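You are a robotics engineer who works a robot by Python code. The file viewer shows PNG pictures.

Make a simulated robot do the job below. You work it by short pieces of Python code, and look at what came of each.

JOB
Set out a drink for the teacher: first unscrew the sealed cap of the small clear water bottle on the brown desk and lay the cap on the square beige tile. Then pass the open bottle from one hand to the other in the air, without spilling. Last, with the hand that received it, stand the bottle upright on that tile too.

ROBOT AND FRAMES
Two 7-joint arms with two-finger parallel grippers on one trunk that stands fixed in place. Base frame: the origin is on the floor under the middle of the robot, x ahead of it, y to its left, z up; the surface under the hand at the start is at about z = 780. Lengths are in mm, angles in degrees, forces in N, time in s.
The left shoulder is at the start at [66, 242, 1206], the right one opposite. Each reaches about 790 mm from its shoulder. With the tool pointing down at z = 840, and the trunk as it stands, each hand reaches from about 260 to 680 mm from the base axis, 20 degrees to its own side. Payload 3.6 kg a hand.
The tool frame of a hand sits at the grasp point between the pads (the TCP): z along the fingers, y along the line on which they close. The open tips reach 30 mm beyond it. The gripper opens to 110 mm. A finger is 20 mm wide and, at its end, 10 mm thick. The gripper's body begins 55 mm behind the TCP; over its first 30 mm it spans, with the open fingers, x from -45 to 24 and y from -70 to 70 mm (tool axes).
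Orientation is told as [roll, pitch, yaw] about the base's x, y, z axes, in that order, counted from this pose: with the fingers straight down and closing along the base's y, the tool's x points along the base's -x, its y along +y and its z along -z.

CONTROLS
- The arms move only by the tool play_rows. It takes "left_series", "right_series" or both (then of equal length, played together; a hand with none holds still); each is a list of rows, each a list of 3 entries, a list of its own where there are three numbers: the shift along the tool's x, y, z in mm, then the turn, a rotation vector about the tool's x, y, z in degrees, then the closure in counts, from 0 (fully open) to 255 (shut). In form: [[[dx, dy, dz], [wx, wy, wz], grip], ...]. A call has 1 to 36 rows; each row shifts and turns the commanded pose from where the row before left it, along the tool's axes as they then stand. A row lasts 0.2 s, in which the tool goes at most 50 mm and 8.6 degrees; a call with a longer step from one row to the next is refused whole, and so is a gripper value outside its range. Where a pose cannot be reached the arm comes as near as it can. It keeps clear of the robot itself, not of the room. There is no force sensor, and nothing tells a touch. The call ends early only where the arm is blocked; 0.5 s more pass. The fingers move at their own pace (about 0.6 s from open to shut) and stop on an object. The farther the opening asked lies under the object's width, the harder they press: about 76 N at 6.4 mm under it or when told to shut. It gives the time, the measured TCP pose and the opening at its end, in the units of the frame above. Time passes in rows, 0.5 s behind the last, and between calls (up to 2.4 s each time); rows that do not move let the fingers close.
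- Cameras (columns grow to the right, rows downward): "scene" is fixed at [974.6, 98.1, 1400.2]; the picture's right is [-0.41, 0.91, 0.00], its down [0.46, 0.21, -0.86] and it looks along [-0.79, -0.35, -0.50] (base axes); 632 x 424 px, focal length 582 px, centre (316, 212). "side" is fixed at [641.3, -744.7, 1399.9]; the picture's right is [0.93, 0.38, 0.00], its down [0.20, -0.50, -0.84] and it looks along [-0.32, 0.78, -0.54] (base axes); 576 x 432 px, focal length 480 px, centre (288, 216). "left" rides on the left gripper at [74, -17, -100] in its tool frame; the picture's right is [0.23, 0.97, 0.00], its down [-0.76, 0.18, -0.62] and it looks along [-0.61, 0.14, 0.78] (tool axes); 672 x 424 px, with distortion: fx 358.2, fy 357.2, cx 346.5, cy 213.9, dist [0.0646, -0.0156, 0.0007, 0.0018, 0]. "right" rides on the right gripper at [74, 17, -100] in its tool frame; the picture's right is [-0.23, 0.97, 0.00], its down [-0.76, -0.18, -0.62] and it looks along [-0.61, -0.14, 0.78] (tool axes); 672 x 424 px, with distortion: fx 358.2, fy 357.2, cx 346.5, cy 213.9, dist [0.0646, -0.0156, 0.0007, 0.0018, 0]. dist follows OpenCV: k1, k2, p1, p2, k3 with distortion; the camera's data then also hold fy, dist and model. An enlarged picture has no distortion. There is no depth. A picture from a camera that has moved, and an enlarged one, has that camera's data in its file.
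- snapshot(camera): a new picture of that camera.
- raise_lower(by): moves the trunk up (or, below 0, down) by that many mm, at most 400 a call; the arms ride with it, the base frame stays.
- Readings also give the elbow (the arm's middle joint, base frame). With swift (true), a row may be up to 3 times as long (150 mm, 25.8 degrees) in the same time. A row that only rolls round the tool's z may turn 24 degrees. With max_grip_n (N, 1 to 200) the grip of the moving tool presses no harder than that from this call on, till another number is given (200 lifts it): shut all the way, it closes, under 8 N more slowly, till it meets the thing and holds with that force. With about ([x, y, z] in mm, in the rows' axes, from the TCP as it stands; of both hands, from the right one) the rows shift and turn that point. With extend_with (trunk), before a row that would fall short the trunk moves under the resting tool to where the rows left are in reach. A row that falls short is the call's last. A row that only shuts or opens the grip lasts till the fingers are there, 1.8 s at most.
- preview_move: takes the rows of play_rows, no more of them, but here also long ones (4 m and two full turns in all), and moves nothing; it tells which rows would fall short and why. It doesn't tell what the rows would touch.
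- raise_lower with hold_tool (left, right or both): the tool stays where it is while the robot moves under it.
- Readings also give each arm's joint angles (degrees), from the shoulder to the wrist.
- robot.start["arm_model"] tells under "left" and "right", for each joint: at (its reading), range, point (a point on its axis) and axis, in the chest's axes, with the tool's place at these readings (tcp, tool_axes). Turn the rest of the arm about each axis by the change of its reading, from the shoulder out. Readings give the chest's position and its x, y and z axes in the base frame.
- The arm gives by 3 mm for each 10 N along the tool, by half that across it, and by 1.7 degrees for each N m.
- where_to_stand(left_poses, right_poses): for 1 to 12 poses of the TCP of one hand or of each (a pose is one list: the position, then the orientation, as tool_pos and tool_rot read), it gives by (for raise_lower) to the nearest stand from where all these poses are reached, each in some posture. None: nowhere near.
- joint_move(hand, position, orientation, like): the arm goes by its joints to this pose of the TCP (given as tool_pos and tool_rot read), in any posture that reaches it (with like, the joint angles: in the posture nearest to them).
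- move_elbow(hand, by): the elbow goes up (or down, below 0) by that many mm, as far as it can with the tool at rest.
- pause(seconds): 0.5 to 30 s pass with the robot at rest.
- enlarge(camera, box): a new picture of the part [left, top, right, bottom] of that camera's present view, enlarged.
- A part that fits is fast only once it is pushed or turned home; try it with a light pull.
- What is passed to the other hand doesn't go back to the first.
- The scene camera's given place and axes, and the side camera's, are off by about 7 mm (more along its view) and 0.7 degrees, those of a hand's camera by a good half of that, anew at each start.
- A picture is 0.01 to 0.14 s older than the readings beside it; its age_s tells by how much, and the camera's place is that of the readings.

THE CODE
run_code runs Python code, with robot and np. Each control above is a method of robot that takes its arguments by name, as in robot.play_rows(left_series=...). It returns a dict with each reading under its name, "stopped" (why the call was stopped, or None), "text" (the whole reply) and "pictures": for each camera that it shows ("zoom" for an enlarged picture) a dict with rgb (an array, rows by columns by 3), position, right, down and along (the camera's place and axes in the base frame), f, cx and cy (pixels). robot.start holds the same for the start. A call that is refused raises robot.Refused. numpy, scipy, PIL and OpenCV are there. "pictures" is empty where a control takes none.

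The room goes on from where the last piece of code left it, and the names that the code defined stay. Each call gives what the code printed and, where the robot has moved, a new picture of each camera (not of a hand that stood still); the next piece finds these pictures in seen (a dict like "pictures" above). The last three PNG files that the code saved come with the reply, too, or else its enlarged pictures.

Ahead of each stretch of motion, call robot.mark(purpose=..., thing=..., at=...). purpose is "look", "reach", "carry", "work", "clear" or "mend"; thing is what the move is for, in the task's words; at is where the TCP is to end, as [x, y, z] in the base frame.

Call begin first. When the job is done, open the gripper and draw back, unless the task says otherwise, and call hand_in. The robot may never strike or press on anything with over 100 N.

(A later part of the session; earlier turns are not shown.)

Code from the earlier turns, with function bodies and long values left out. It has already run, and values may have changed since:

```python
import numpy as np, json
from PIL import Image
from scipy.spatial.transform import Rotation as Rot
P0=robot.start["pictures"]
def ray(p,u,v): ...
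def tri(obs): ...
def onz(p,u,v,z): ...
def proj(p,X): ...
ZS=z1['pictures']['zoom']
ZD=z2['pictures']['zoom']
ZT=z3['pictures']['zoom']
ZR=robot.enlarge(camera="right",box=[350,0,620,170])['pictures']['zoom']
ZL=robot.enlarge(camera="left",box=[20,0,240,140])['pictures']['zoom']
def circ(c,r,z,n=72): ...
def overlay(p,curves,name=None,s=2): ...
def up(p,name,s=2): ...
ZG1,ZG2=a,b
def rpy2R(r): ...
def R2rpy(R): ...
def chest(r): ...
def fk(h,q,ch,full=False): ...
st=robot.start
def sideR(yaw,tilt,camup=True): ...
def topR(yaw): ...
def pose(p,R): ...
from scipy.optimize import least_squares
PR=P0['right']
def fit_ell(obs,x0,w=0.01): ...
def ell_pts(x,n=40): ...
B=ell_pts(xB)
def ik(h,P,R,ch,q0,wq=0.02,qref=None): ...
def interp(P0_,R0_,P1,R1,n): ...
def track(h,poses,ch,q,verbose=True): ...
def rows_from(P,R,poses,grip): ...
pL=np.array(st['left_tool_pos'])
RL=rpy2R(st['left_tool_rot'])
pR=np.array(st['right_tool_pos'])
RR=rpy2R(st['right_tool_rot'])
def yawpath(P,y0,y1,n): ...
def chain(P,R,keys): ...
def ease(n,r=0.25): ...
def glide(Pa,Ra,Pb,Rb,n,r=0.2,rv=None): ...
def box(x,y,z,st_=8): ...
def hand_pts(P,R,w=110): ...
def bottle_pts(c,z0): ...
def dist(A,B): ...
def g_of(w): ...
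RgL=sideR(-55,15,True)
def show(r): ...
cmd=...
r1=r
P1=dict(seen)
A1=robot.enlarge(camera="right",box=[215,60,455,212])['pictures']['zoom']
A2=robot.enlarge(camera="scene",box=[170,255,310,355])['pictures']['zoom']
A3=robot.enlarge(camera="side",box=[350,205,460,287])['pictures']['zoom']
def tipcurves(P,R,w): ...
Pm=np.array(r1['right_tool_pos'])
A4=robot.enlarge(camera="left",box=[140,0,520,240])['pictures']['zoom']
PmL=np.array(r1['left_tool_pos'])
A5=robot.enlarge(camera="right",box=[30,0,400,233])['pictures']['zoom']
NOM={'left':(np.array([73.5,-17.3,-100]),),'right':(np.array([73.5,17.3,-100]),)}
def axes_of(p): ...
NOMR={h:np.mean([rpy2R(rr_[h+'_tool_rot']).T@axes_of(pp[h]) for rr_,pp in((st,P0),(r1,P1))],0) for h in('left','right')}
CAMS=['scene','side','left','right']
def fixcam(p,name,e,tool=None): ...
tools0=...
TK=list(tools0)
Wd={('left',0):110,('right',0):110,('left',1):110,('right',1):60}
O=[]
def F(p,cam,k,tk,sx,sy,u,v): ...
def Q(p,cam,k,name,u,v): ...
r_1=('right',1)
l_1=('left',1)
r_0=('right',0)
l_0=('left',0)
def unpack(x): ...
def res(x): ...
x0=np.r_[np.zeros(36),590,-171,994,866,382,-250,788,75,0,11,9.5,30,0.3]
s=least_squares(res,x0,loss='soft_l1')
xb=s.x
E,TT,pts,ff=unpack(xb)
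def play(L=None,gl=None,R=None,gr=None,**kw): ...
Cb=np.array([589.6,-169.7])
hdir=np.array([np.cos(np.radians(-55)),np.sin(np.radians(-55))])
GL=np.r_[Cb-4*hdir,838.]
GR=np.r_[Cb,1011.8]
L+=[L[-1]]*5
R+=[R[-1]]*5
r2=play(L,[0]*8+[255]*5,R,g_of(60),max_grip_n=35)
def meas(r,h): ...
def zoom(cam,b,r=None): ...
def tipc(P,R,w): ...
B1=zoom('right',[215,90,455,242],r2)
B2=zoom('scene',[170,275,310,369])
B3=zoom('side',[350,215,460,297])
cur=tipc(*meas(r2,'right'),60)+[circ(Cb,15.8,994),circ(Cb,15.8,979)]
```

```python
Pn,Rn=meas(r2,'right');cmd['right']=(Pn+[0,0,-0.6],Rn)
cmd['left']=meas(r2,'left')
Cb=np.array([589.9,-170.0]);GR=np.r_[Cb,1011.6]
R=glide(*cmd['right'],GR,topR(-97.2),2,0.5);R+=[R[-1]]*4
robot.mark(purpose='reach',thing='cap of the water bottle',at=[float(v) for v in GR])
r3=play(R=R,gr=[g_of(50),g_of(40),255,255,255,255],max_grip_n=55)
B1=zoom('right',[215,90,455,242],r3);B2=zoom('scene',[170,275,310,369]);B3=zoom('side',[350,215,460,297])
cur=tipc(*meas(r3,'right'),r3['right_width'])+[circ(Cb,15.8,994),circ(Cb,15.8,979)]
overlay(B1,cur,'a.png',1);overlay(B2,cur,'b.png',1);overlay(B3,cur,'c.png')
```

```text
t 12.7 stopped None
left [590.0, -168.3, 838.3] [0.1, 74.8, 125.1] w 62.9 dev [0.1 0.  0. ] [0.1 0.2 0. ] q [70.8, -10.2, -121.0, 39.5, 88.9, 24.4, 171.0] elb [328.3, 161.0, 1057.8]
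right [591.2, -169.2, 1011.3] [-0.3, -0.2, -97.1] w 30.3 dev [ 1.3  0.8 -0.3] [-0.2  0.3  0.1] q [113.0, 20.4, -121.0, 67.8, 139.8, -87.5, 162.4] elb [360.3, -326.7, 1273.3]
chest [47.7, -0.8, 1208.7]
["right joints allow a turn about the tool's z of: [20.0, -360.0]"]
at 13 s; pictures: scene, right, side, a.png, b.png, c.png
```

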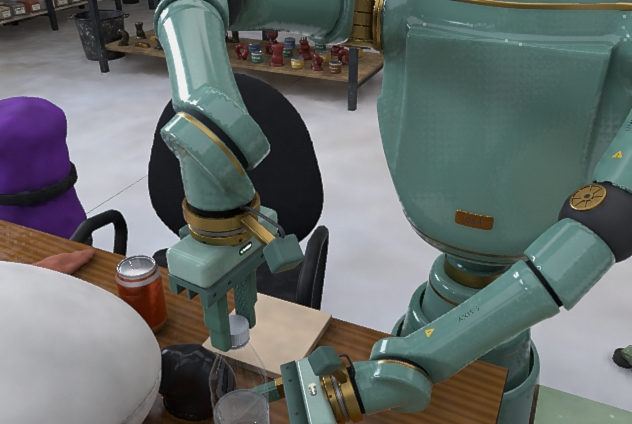

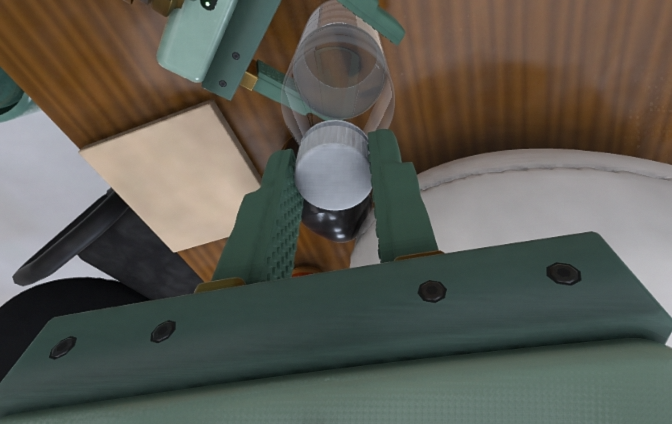

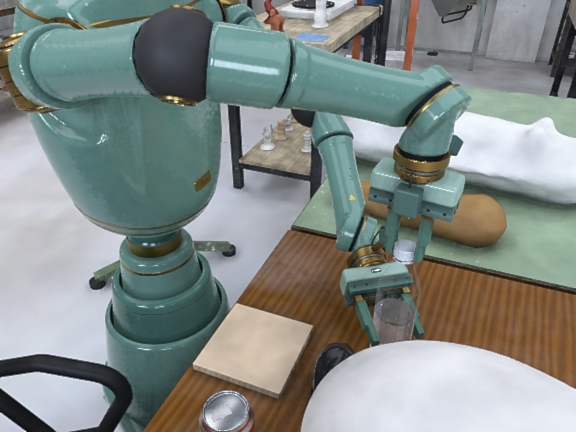

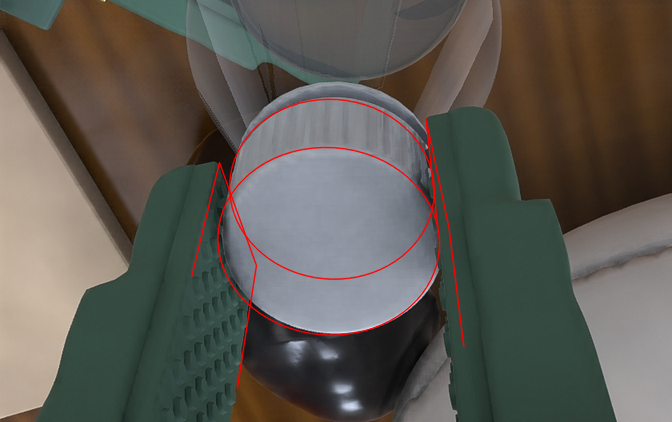

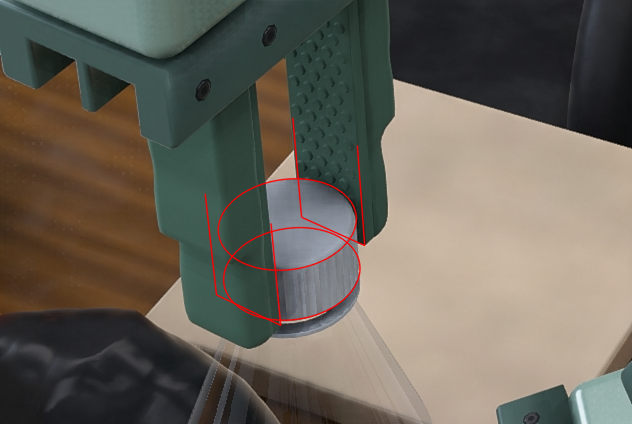

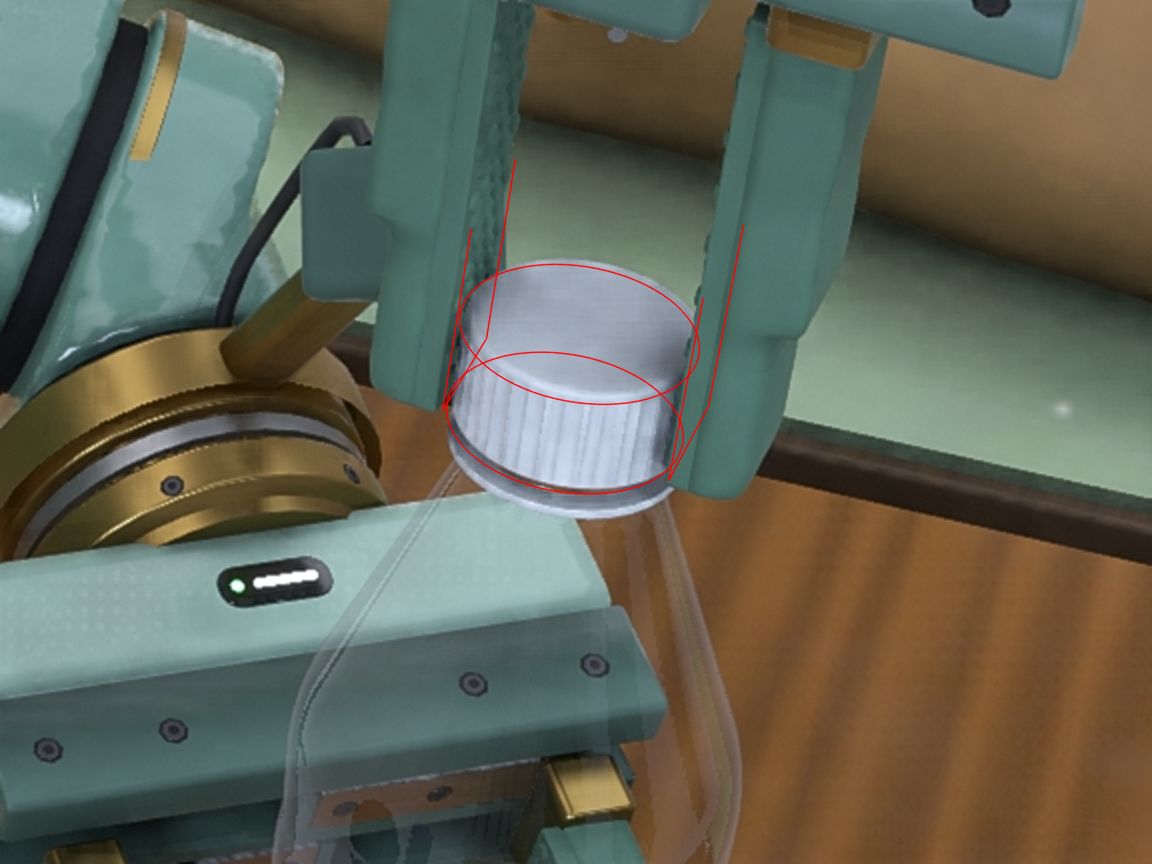

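```python
LB0=robot.enlarge(camera='left',box=[220,0,580,290])['pictures']['zoom']
cmd['right']=meas(r3,'right')
def roll(steps,dz=0):
    rows=[[[0,0,-dz*abs(s)/sum(abs(np.array(steps)))],[0,0,-float(s)],255] for s in steps]
    r=robot.play_rows(right_series=rows)
    P,R=cmd['right'];cmd['right']=(P-dz*R[:,2],R@Rot.from_euler('z',-sum(steps),degrees=True).as_matrix())
    show(r);print([l for l in r['text'].split('\n') if 'allow' in l or 'short' in l or 'block' in l]);return r
robot.mark(purpose='work',thing='cap of the water bottle',at=[float(v) for v in GR])
r4=roll([5,10,15,20,20,20])
LB1=robot.enlarge(camera='left',box=[220,0,580,290])['pictures']['zoom']
Image.fromarray(np.hstack([LB0['rgb'],LB1['rgb']])).save('a.png')
B2=zoom('scene',[170,275,310,369]);B3=zoom('side',[350,215,460,297])
cur=[circ(Cb,15.8,994),circ(Cb,15.8,979)]
overlay(B2,cur,'b.png',2);overlay(B3,cur,'c.png')
```

```text
t 14.3 stopped None
left [590.2, -168.4, 838.2] [0.4, 75.0, 125.5] w 62.9 dev [ 0.3 -0.1 -0.1] [-0.1  0.1  0.1] q [70.6, -10.1, -120.6, 39.5, 89.4, 24.4, 170.3] elb [330.3, 163.8, 1055.3]
right [589.5, -169.9, 1012.3] [-0.2, -0.1, -6.9] w 30.3 dev [-1.7 -0.7  1. ] [-0.  -0.4  0.2] q [103.1, 24.3, -101.4, 68.4, 129.1, -100.8, 81.2] elb [361.0, -343.3, 1231.8]
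chest [47.8, -1.0, 1208.7]
["right joints allow a turn about the tool's z of: [110.0, -280.0]"]
at 14 s; pictures: scene, right, side, a.png, b.png, c.png
```

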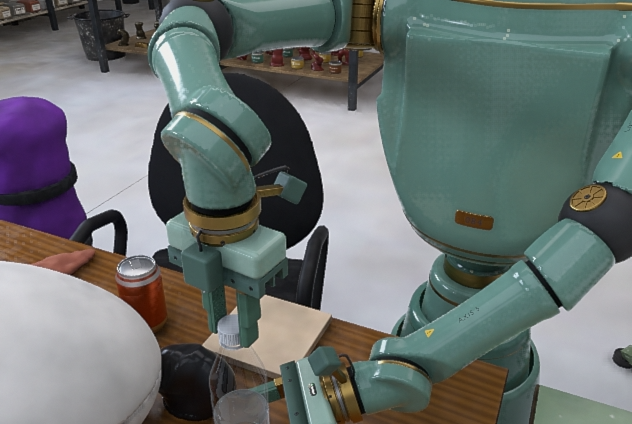

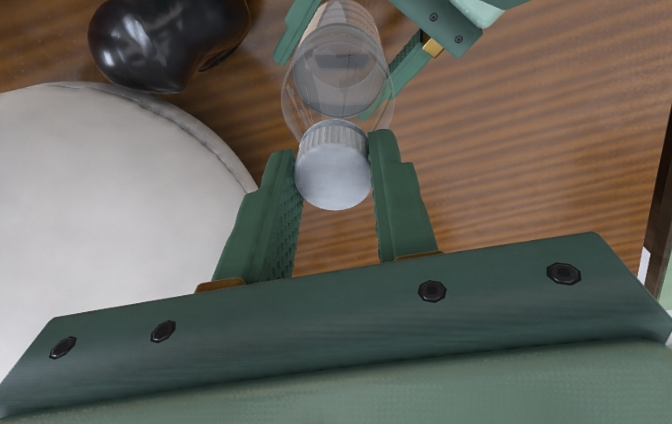

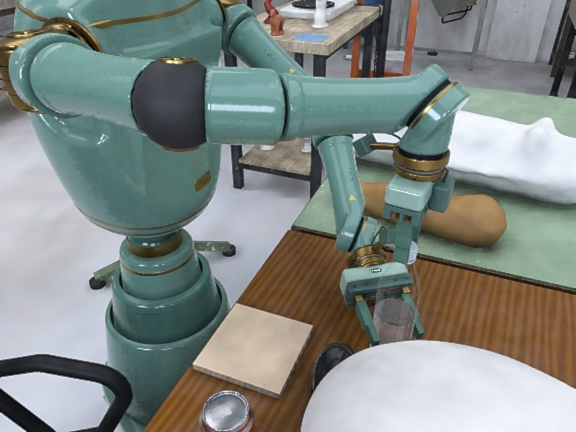

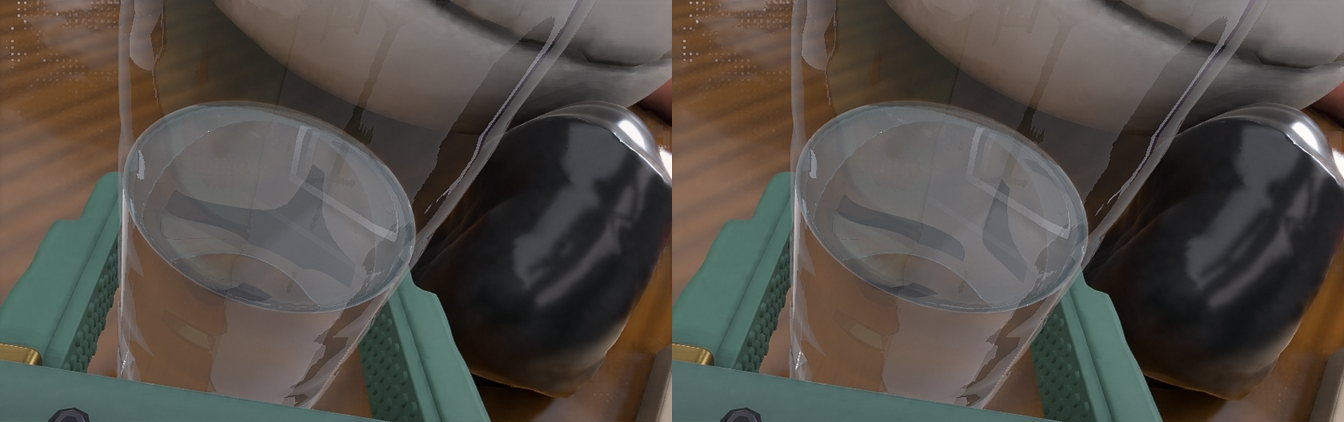

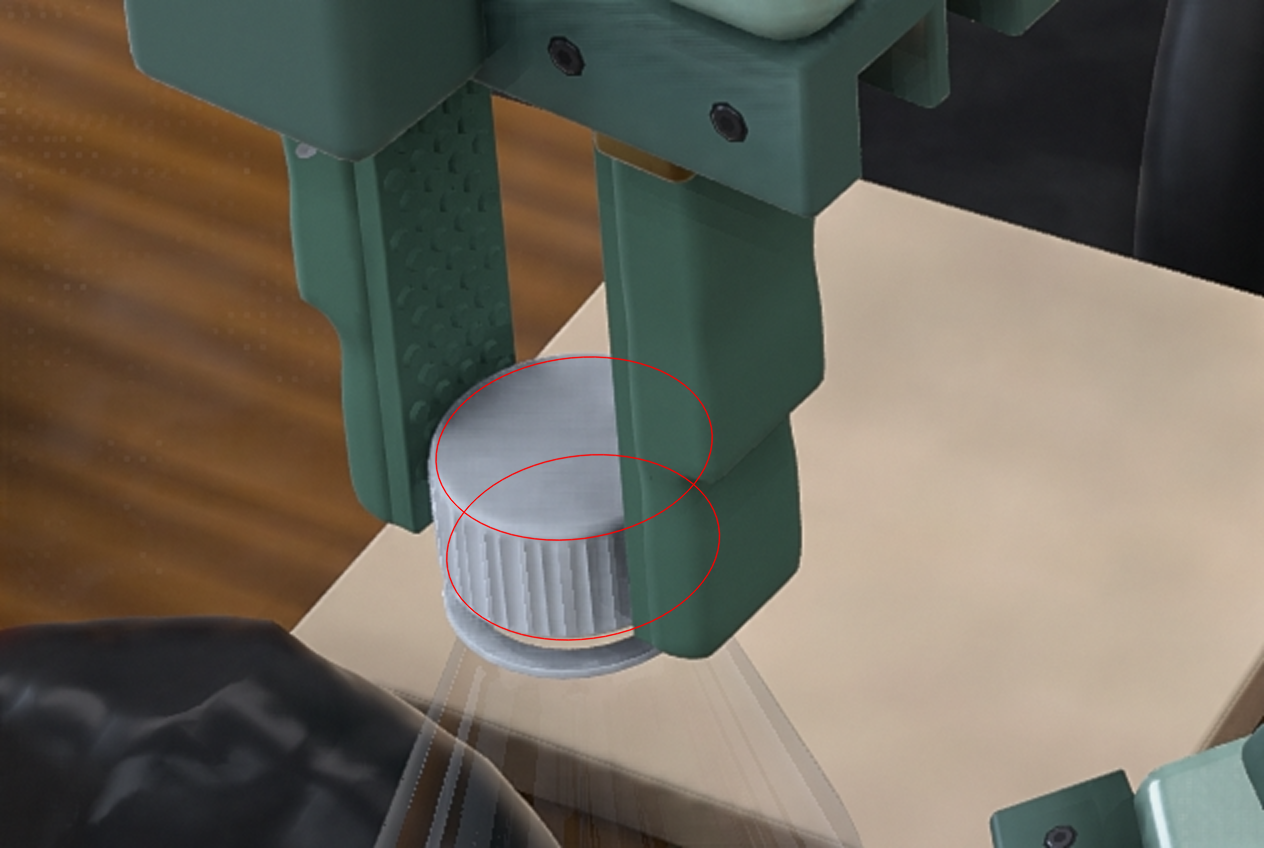

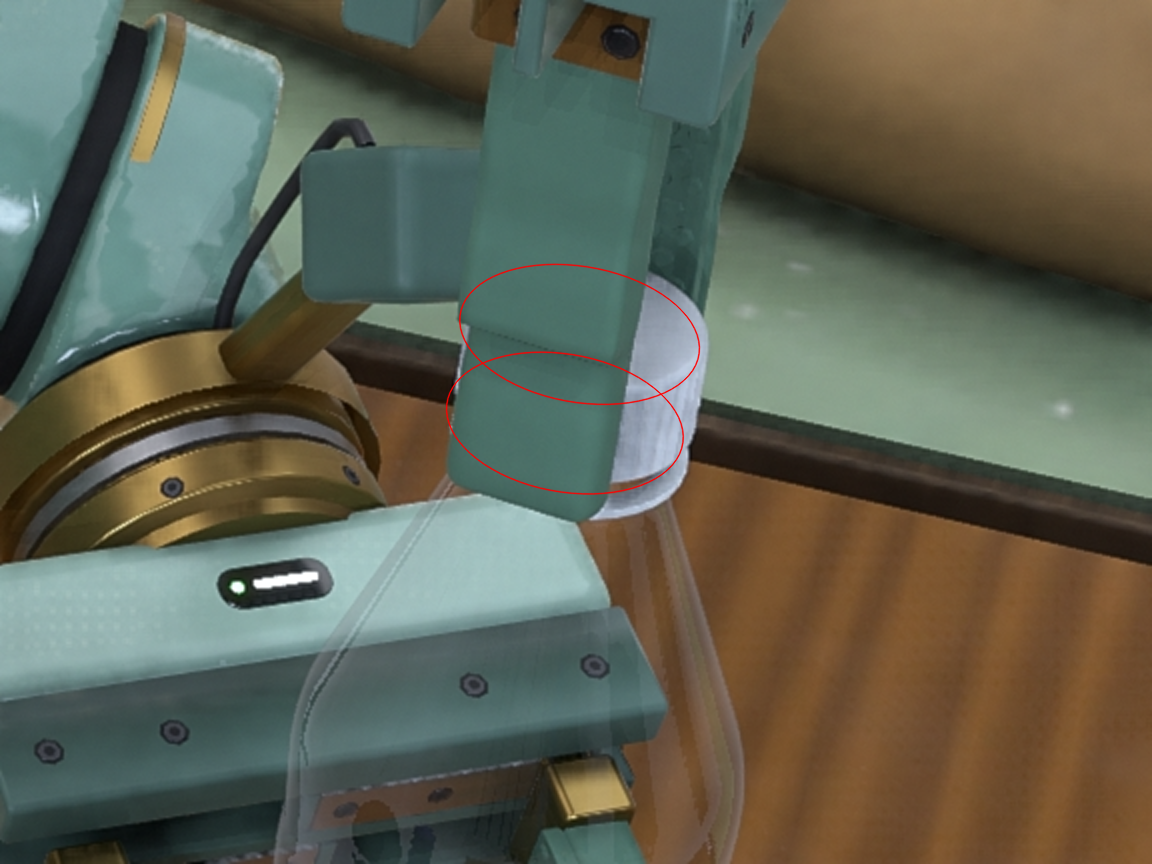

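```python
cmd['right']=meas(r4,'right')
steps=[14]+[22]*11+[10]
try:
    r5=roll(steps,dz=2.6)
except robot.Refused as e:
    print('refused',e);r5=roll(steps)
B2=zoom('scene',[170,275,310,369]);B3=zoom('side',[350,215,460,297]);B1=zoom('right',[215,90,455,242],r5)
overlay(B2,cur,'b.png',2);overlay(B3,cur,'c.png');overlay(B1,[],'a.png')
```

```text
t 17.3 stopped None
left [589.7, -168.2, 838.2] [0.5, 75.0, 125.5] w 62.9 dev [-0.2  0.1 -0.1] [-0.1  0.2  0. ] q [71.1, -10.2, -121.6, 39.9, 90.6, 24.8, 169.8] elb [330.0, 160.0, 1058.6]
right [591.5, -170.6, 1013.9] [-0.3, -0.2, -100.8] w 30.3 dev [ 2.  -0.7 -1. ] [0.1 0.4 0.1] q [79.8, 19.8, -56.5, 67.9, 115.7, -137.9, -167.7] elb [357.0, -320.4, 1130.6]
chest [47.8, -0.6, 1208.3]
["right joints allow a turn about the tool's z of: [360.0, -10.0]"]
at 17 s; pictures: scene, right, side, b.png, c.png, a.png
```

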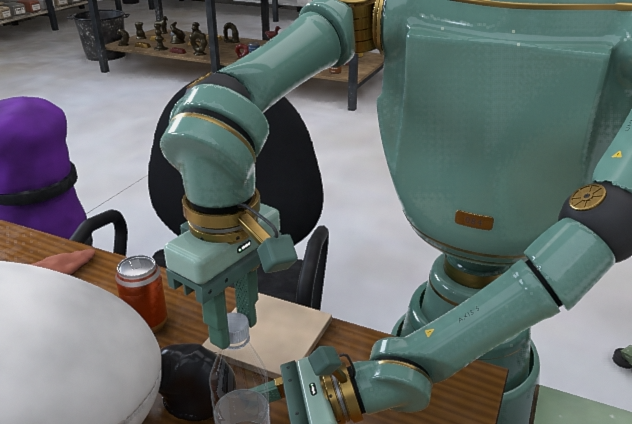

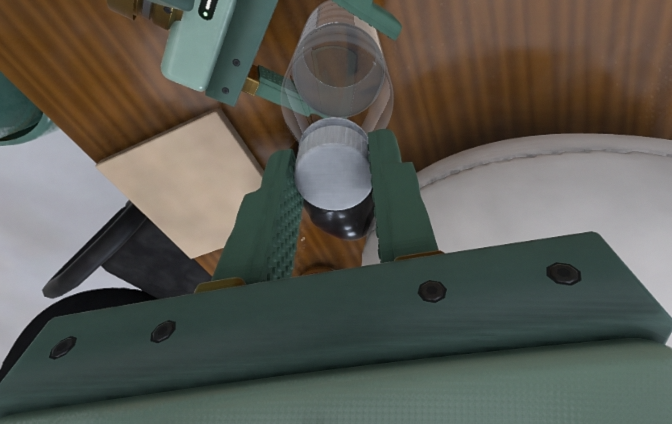

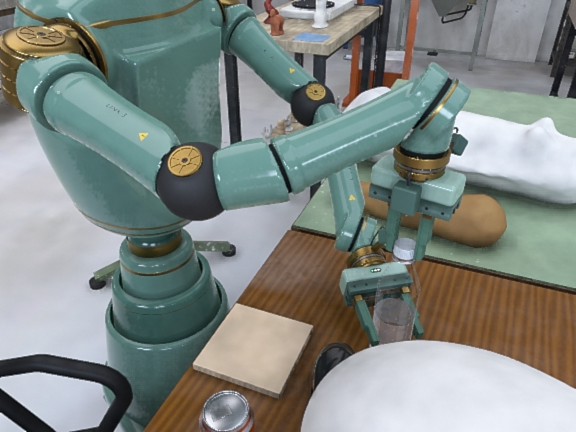

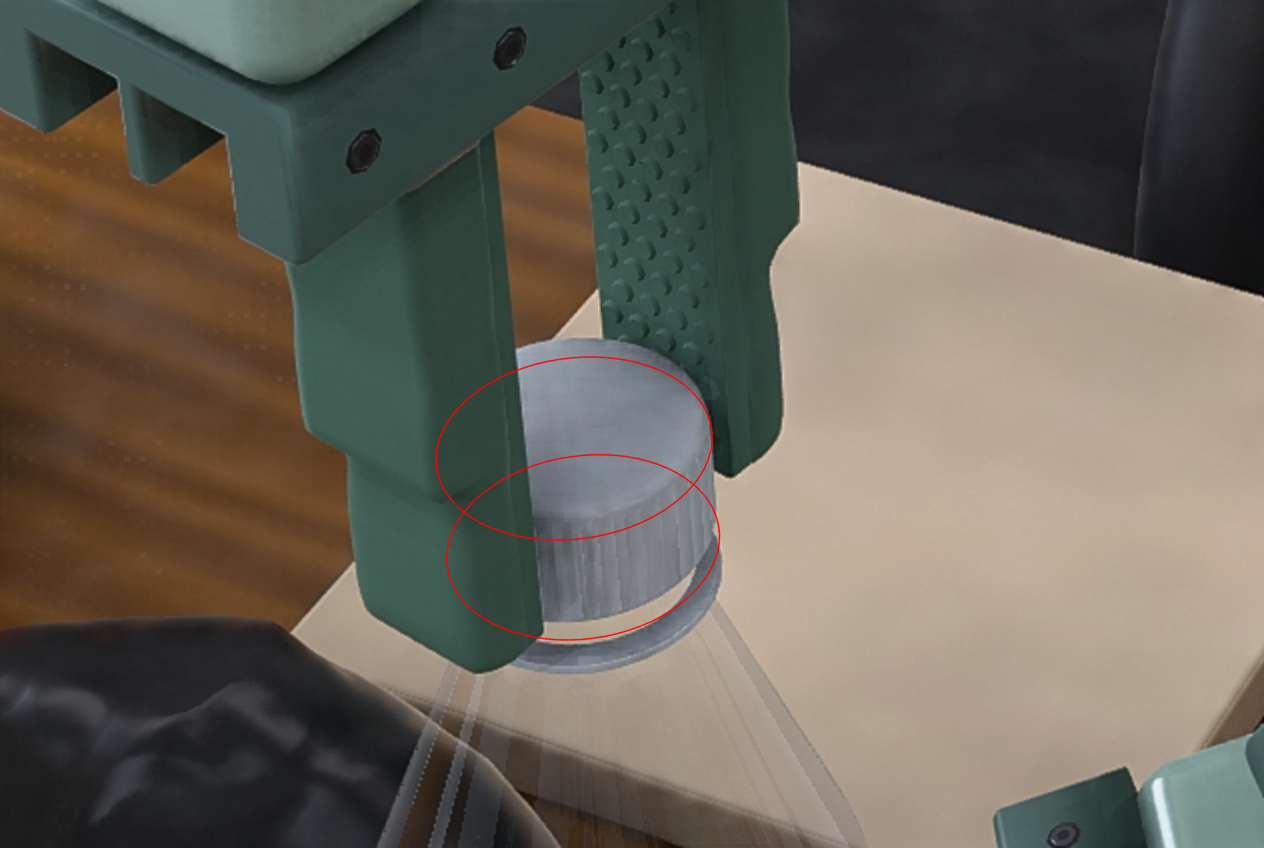

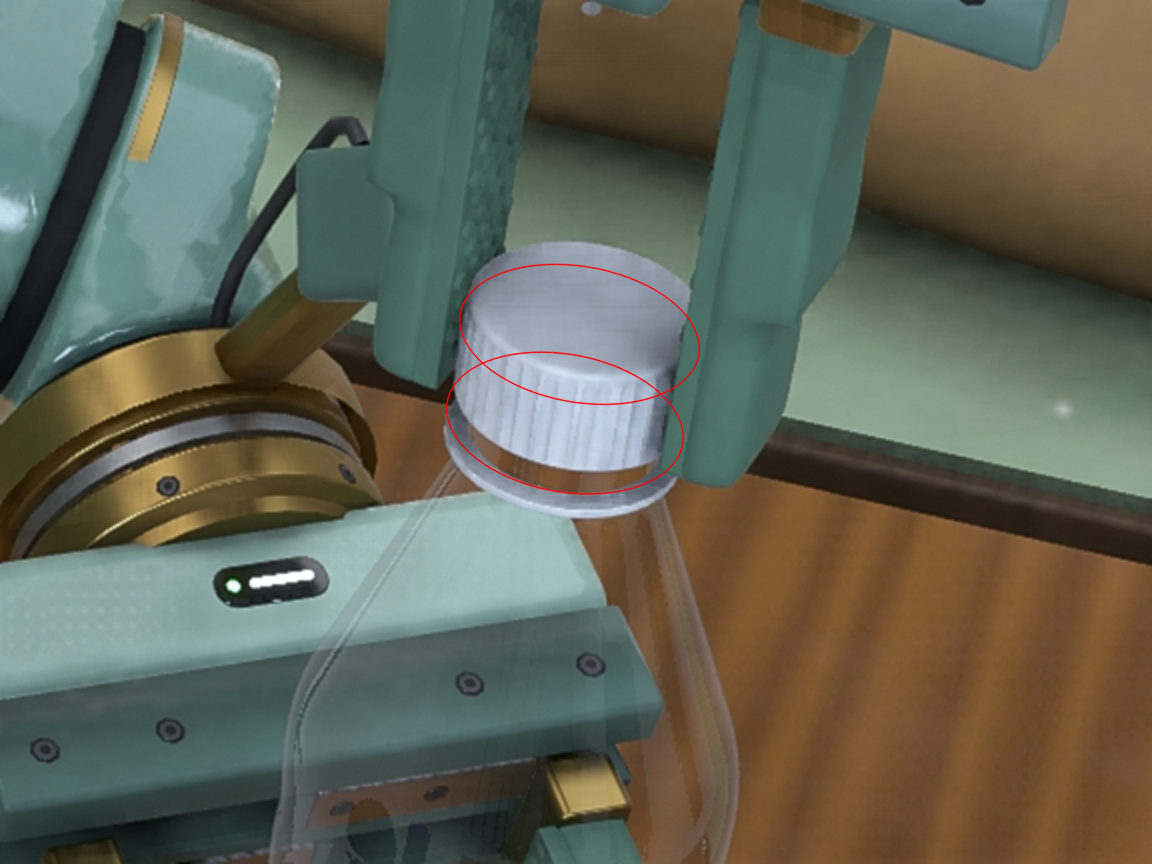

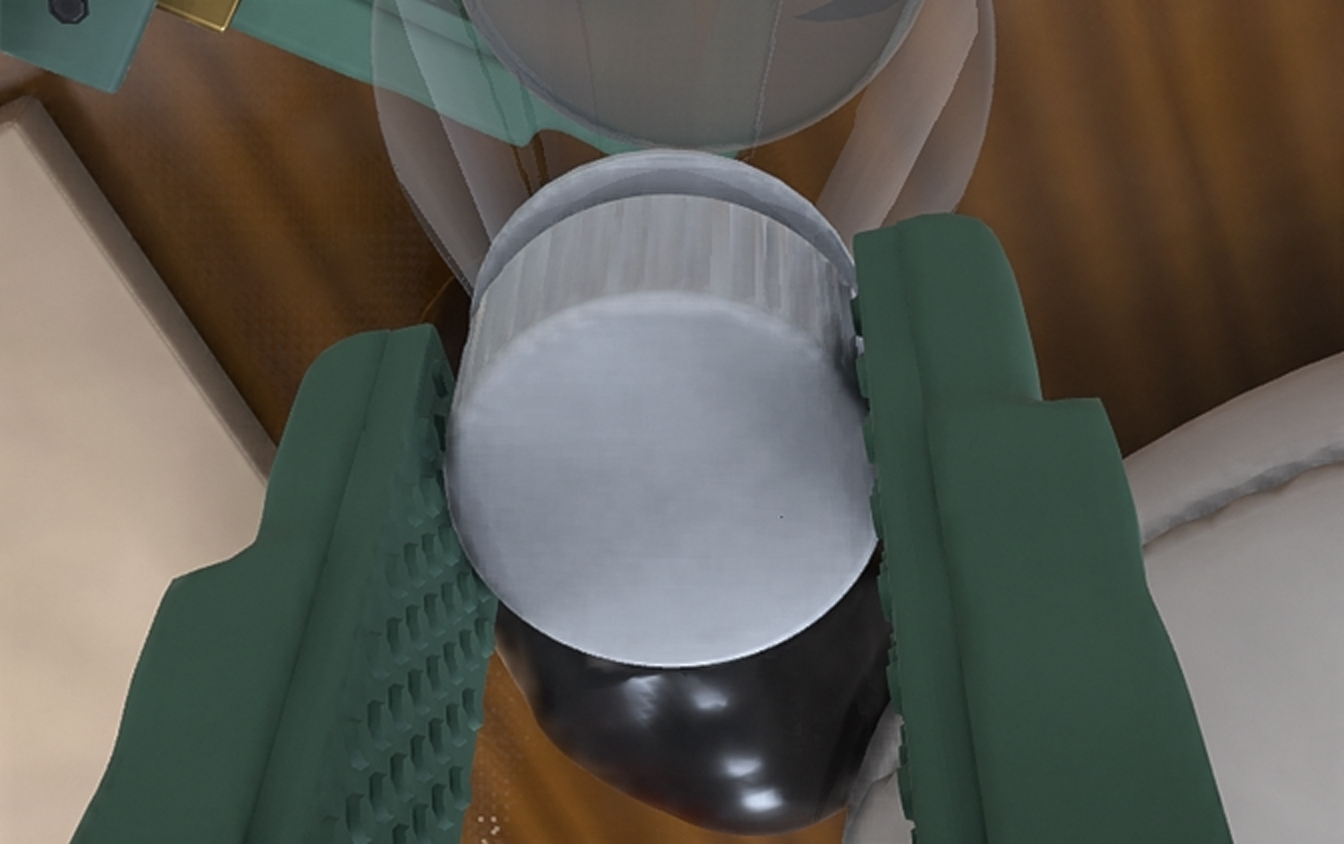

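```python
cmd['right']=meas(r5,'right')
P,R_=cmd['right']
robot.mark(purpose='work',thing='cap of the water bottle',at=[float(v) for v in P+[0,0,5]])
r6=play(R=[(P+[0,0,2.5],R_),(P+[0,0,5],R_)],gr=255)
B2=zoom('scene',[170,275,310,369]);B3=zoom('side',[350,215,460,297])
overlay(B2,cur,'b.png',2);overlay(B3,cur,'c.png')
```

```text
t 18.1 stopped None
left [589.5, -168.2, 838.2] [0.0, 75.1, 125.0] w 62.9 dev [-0.4  0.1 -0.1] [-0.1  0.   0. ] q [71.1, -10.1, -121.5, 40.1, 90.7, 25.0, 169.4] elb [330.0, 160.0, 1058.6]
right [590.1, -170.8, 1018.0] [0.0, -0.3, -101.2] w 30.3 dev [-1.4 -0.2 -0.9] [-0.2 -0.3 -0.4] q [80.3, 20.0, -56.9, 68.1, 116.4, -138.2, -166.9] elb [359.3, -324.7, 1134.1]
chest [48.1, -0.7, 1208.3]
["right joints allow a turn about the tool's z of: [360.0, -10.0]"]
at 18 s; pictures: scene, right, side, b.png, c.png
```

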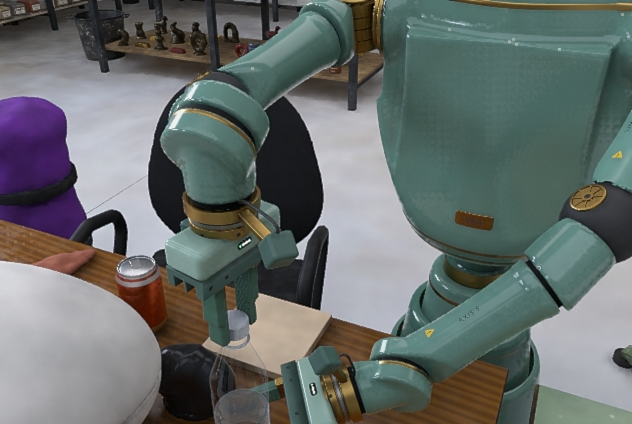

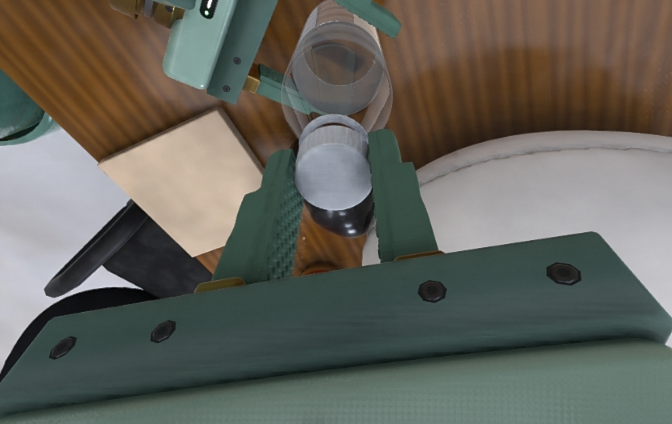

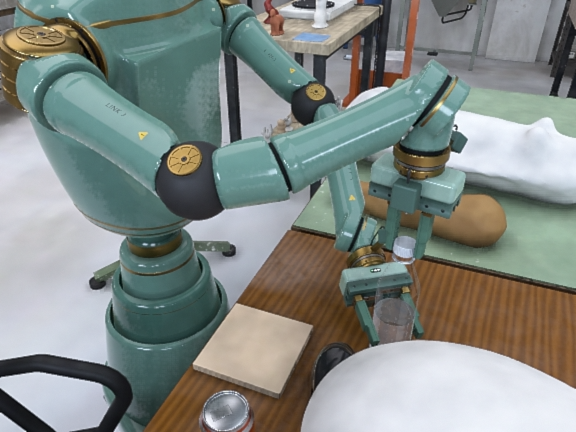

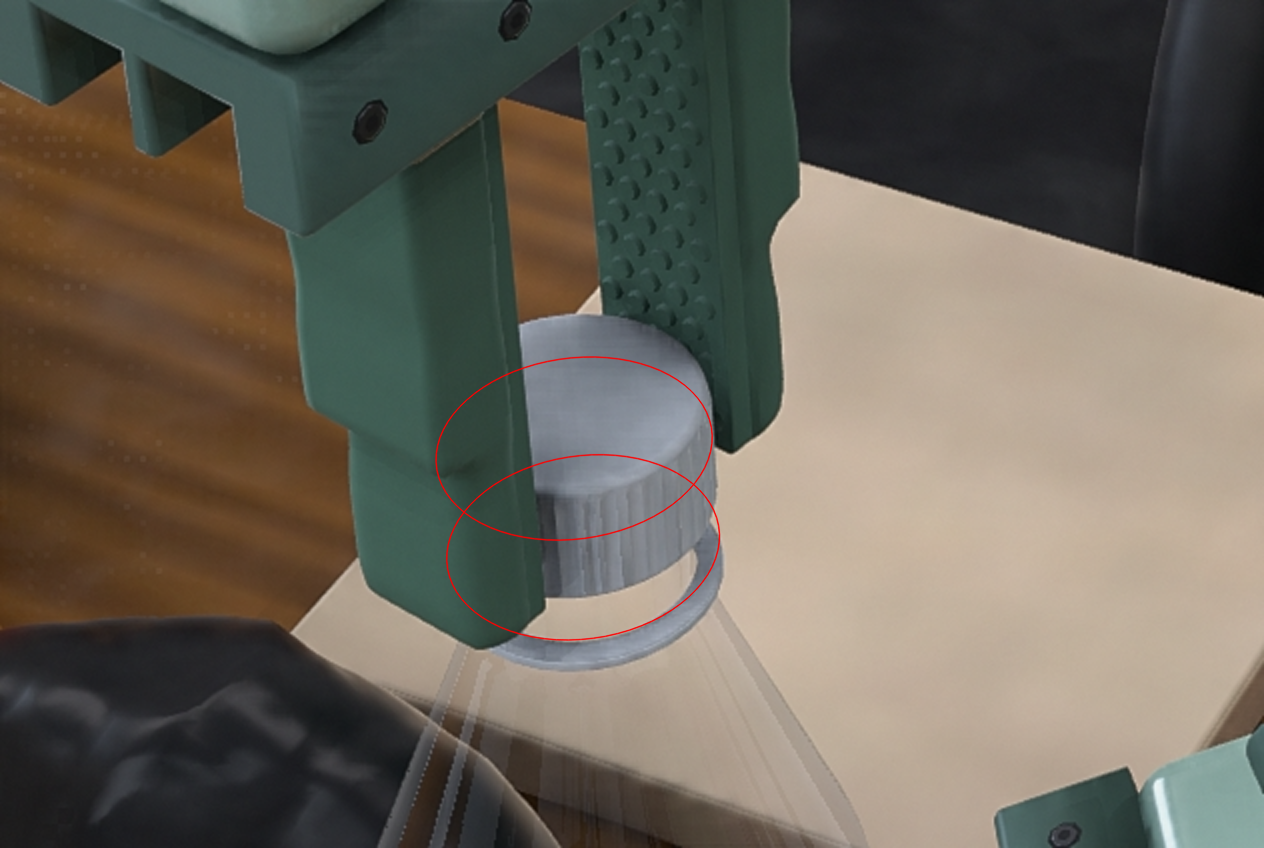

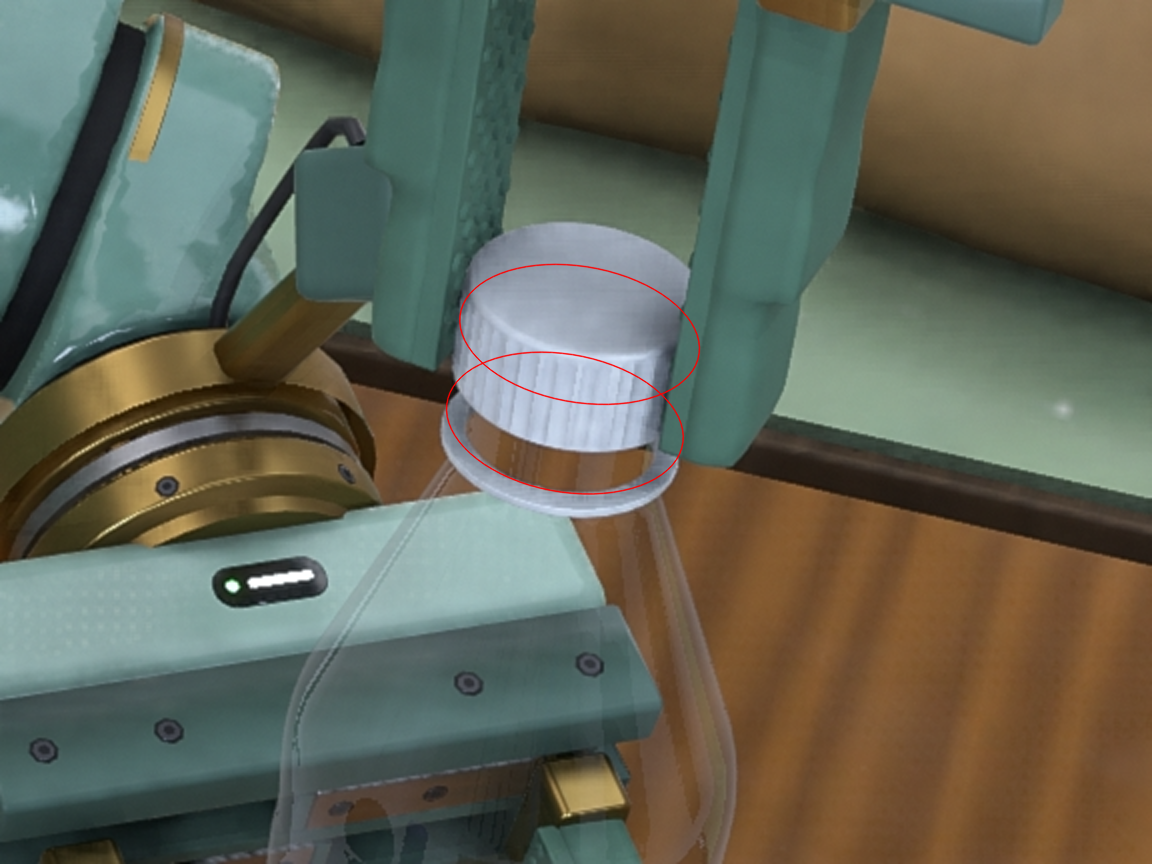

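```python
def bez(ctrl,s):
    c=[np.array(p,float) for p in ctrl]
    while len(c)>1: c=[a+(b-a)*s for a,b in zip(c[:-1],c[1:])]
    return c[0]
def bez_path(ctrl,n,r=0.25):
    ss=np.linspace(0,1,400);p=np.array([bez(ctrl,s) for s in ss]);d=np.r_[0,np.cumsum(np.linalg.norm(np.diff(p,axis=0),axis=1))]
    return [np.array([np.interp(e*d[-1],d,p[:,i]) for i in range(3)]) for e in ease(n,r)]
def rot_path(Ra,Rb,n,r=0.2,rv=None):
    return [R for _,R in glide([0,0,0],Ra,[0,0,0],Rb,n,r,rv)]
cmd['right']=meas(r6,'right');cmd['left']=meas(r6,'left')
P,R_=cmd['right'];CAP=np.array([348.,-210,829])
first=[(P+[0,0,5],R_),(P+[0,0,14],R_)]
n=16
ps=bez_path([P+[0,0,14],P+[0,0,70],[430,-200,1090],[348,-210,980],CAP],n,0.25)
# start the arc at speed, ease only at its end
ss=np.linspace(0,1,400);ctrl=[P+[0,0,14],P+[0,0,70],[430,-200,1090],[348,-210,980],CAP]
pp=np.array([bez(ctrl,s) for s in ss]);dd=np.r_[0,np.cumsum(np.linalg.norm(np.diff(pp,axis=0),axis=1))]
v=np.array([13,19,25,30,33,34,34,34,34,33,30,26,21,16,10,5.]);cs=np.cumsum(v)/v.sum()*dd[-1]
ps=[np.array([np.interp(e,dd,pp[:,i]) for i in range(3)]) for e in cs]
Rs=rot_path(R_,topR(150),n,0.18)
R=first+list(zip(ps,Rs))
LH=hand_pts(*cmd['left'],63);BP=bottle_pts(Cb,779)
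def cap_pts(P,R): return np.array(P)+np.vstack([circ((0,0),16,32.2,24),circ((0,0),16,17,24)])@R.T
print([dist(hand_pts(*a,31),LH) for a in R]);print([dist(np.vstack([hand_pts(*a,31),cap_pts(*a)]),BP) for a in R]);print([dist(hand_pts(*a,31),B) for a in R])
print(np.array([a[0] for a in R]).round(0))
rows=rows_from(*cmd['right'],R,255);print(max(np.linalg.norm(r[1]) for r in rows),max(np.linalg.norm(r[0]) for r in rows))
robot.mark(purpose='carry',thing='cap, to the beige tile',at=[float(v) for v in CAP])
r7=play(R=R,gr=255)
def zoom_at(cam,X,w,r=None):
    base=fixcam(P0[cam],cam,E[cam],meas(r,cam) if cam in('left','right') else None)
    u,v=proj(base,X)[0];H_,W_=P0[cam]['rgb'].shape[:2];h=w*H_/W_
    l=int(np.clip(u-w/2,0,W_-w));t=int(np.clip(v-h/2,0,H_-h))
    return zoom(cam,[l,t,int(l+w),int(t+h)],r)
if r7:
    Pn,Rn=meas(r7,'right');T=np.array([pts[k] for k in('t0','t1','t2','t3','t0')])
    cur=[circ(Pn,15.8,Pn[2]-32.2),T]
    overlay(zoom_at('scene',[348,-210,805],106),cur,'b.png');overlay(zoom_at('side',[348,-210,805],96),cur,'c.png')
```

```text
[49.8, 57.0, 67.1, 76.1, 80.2, 81.8, 85.0, 92.3, 103.8, 115.5, 98.0, 82.7, 77.2, 80.4, 85.2, 77.8, 75.5, 74.7]
[1.2, 5.8, 18.4, 31.0, 39.6, 50.9, 73.8, 102.2, 121.0, 112.9, 112.4, 115.4, 118.0, 113.3, 109.9, 111.1, 114.1, 115.5]
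[158.7, 166.1, 176.3, 184.9, 184.3, 177.8, 171.0, 164.6, 156.3, 149.9, 145.7, 143.5, 143.3, 129.2, 117.3, 106.0, 97.9, 93.7]
[[ 590. -171. 1023.]
 [ 590. -171. 1032.]
 [ 587. -171. 1045.]
 [ 572. -174. 1057.]
 [ 548. -178. 1064.]
 [ 518. -183. 1064.]
 [ 485. -189. 1056.]
 [ 454. -194. 1042.]
 [ 426. -199. 1022.]
 [ 401. -202.  997.]
 [ 382. -205.  968.]
 [ 367. -207.  938.]
 [ 358. -209.  908.]
 [ 352. -209.  882.]
 [ 349. -210.  861.]
 [ 348. -210.  844.]
 [ 348. -210.  834.]
 [ 348. -210.  829.]]
8.29270435552758 34.90390027299718
t 22.0 stopped None
left [588.5, -166.0, 838.4] [0.1, 75.1, 125.1] w 62.9 dev [-1.   2.2  0.2] [-0.  0.  0.] q [71.1, -10.1, -121.5, 40.1, 90.6, 25.0, 169.5] elb [331.9, 161.8, 1059.3]
right [348.6, -210.7, 830.8] [0.1, 0.1, 150.0] w 30.3 dev [ 0.6 -0.7  1.8] [-0.1 -0.  -0. ] q [60.1, 52.2, -85.3, 122.8, 87.2, -98.3, -48.0] elb [239.9, -468.6, 1079.3]
chest [47.9, -0.7, 1208.3]
["right joints allow a turn about the tool's z of: [220.0, -120.0]"]
at 22 s; pictures: scene, right, side, b.png, c.png
```

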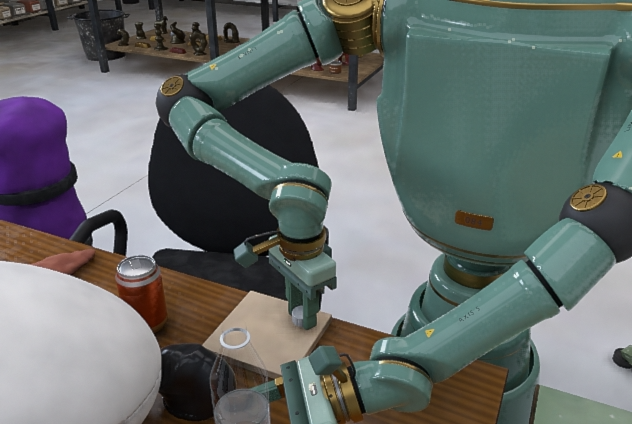

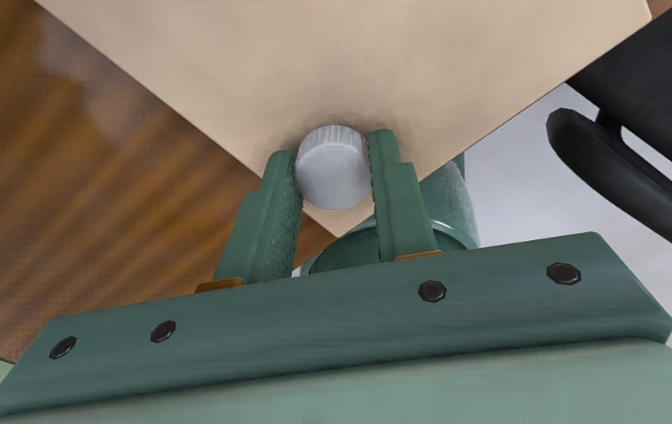

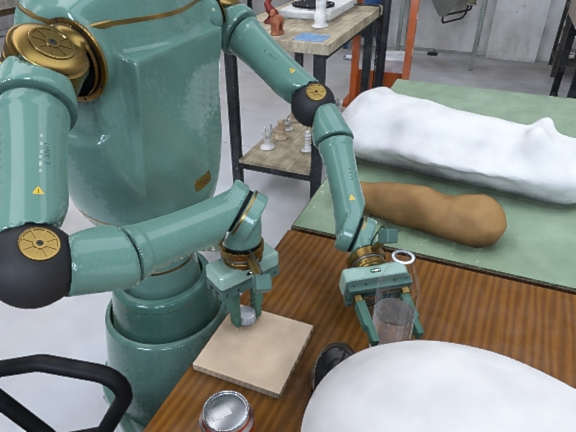

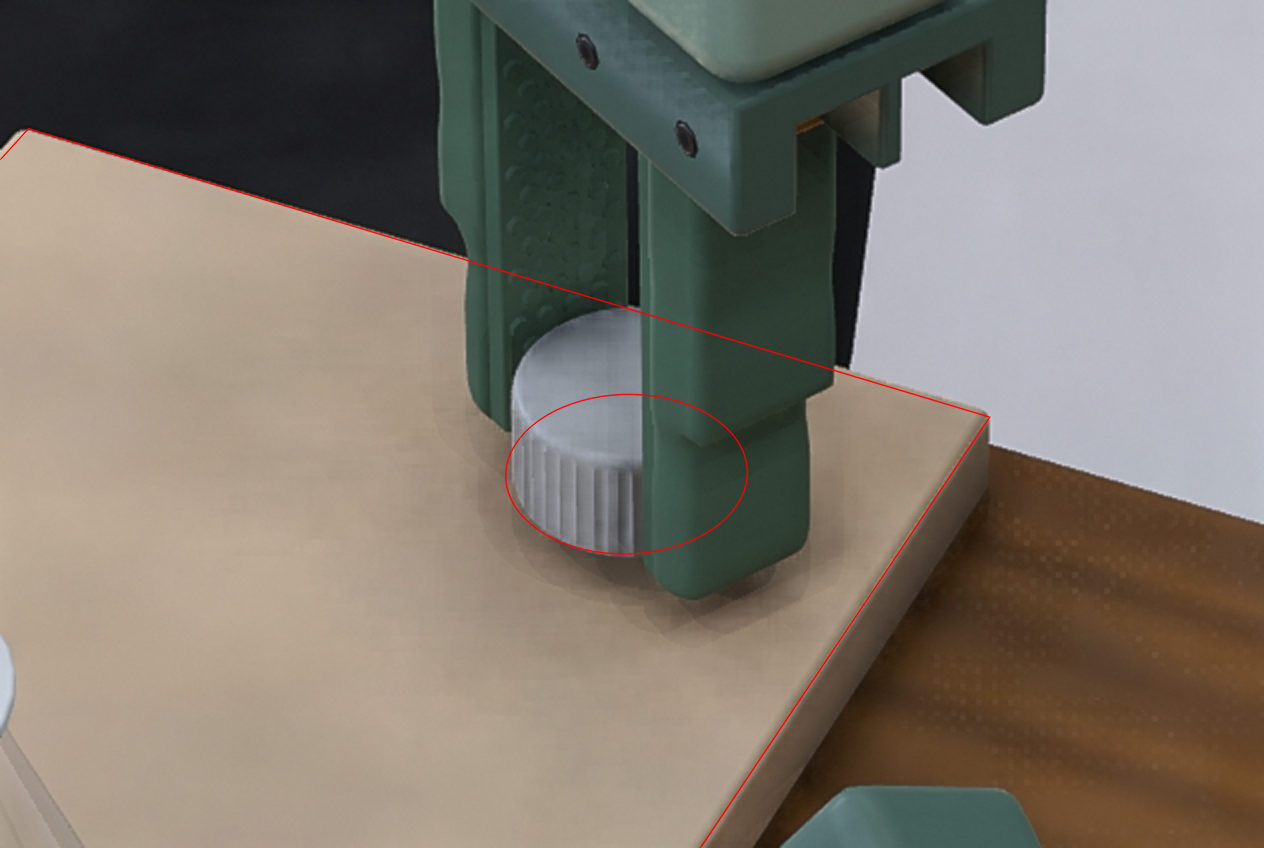

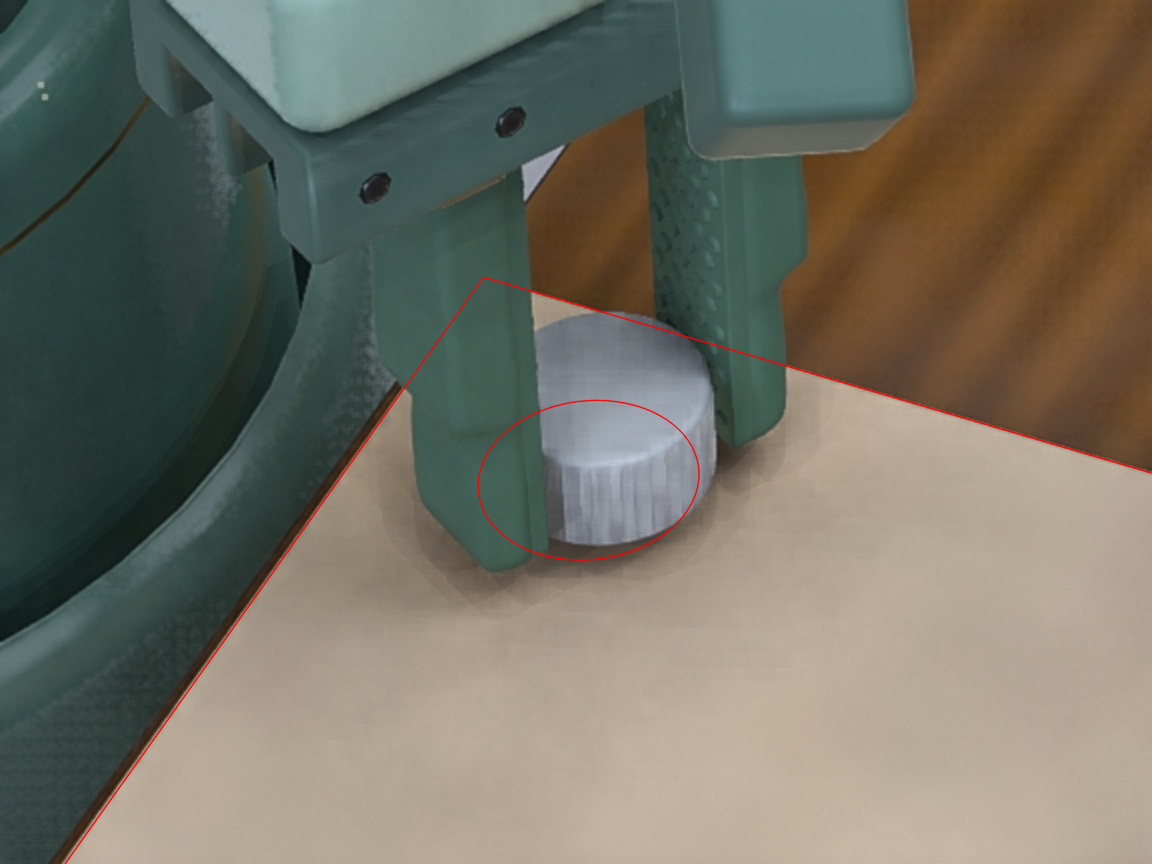

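```python
cmd['right']=meas(r7,'right');P,R_=cmd['right']
RC=fixcam(seen['right'],'right',E['right'],cmd['right'])
for nm,uv in(('t1',(338,238)),):
    print(nm,pts[nm].round(1),[onz(RC,*uv,z) for z in(790,793.5,797)])
robot.mark(purpose='carry',thing='cap, onto the beige tile',at=[float(v) for v in P+[0,0,-5.5]])
r8=play(R=[(P+[0,0,-3.5],R_),(P+[0,0,-5.5],R_),(P+[0,0,-5.5],R_),(P+[0,0,-5.5],R_),(P+[0,0,-5.5],R_)],gr=[255,255,255,g_of(50),g_of(50)])
Pn,Rn=meas(r8,'right')
cur=[circ(Pn,15.8,793.5),T]
overlay(zoom_at('scene',[348,-210,805],106),cur,'b.png',1);overlay(zoom_at('side',[348,-210,805],96),cur,'c.png',1)
```

```text
t1 [ 312.9 -174.3  793.5] [array([ 309.3, -174.5,  790. ]), array([ 311.5, -176.7,  793.5]), array([ 313.8, -178.9,  797. ])]
t 23.3 stopped None
left [588.5, -166.0, 838.4] [0.1, 75.1, 125.0] w 62.9 dev [-1.   2.2  0.2] [-0.   0.  -0.1] q [71.1, -10.1, -121.5, 40.1, 90.6, 25.0, 169.5] elb [331.9, 161.8, 1059.3]
right [348.0, -210.6, 824.1] [0.3, 0.0, 150.3] w 50.2 dev [-0.6  0.1 -1.2] [-0.1  0.2  0.3] q [59.4, 51.8, -85.4, 122.0, 86.2, -97.7, -48.6] elb [236.1, -469.0, 1074.0]
chest [47.9, -0.7, 1208.3]
["right joints allow a turn about the tool's z of: [220.0, -120.0]"]
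at 23 s; pictures: scene, right, side, b.png, c.png
```

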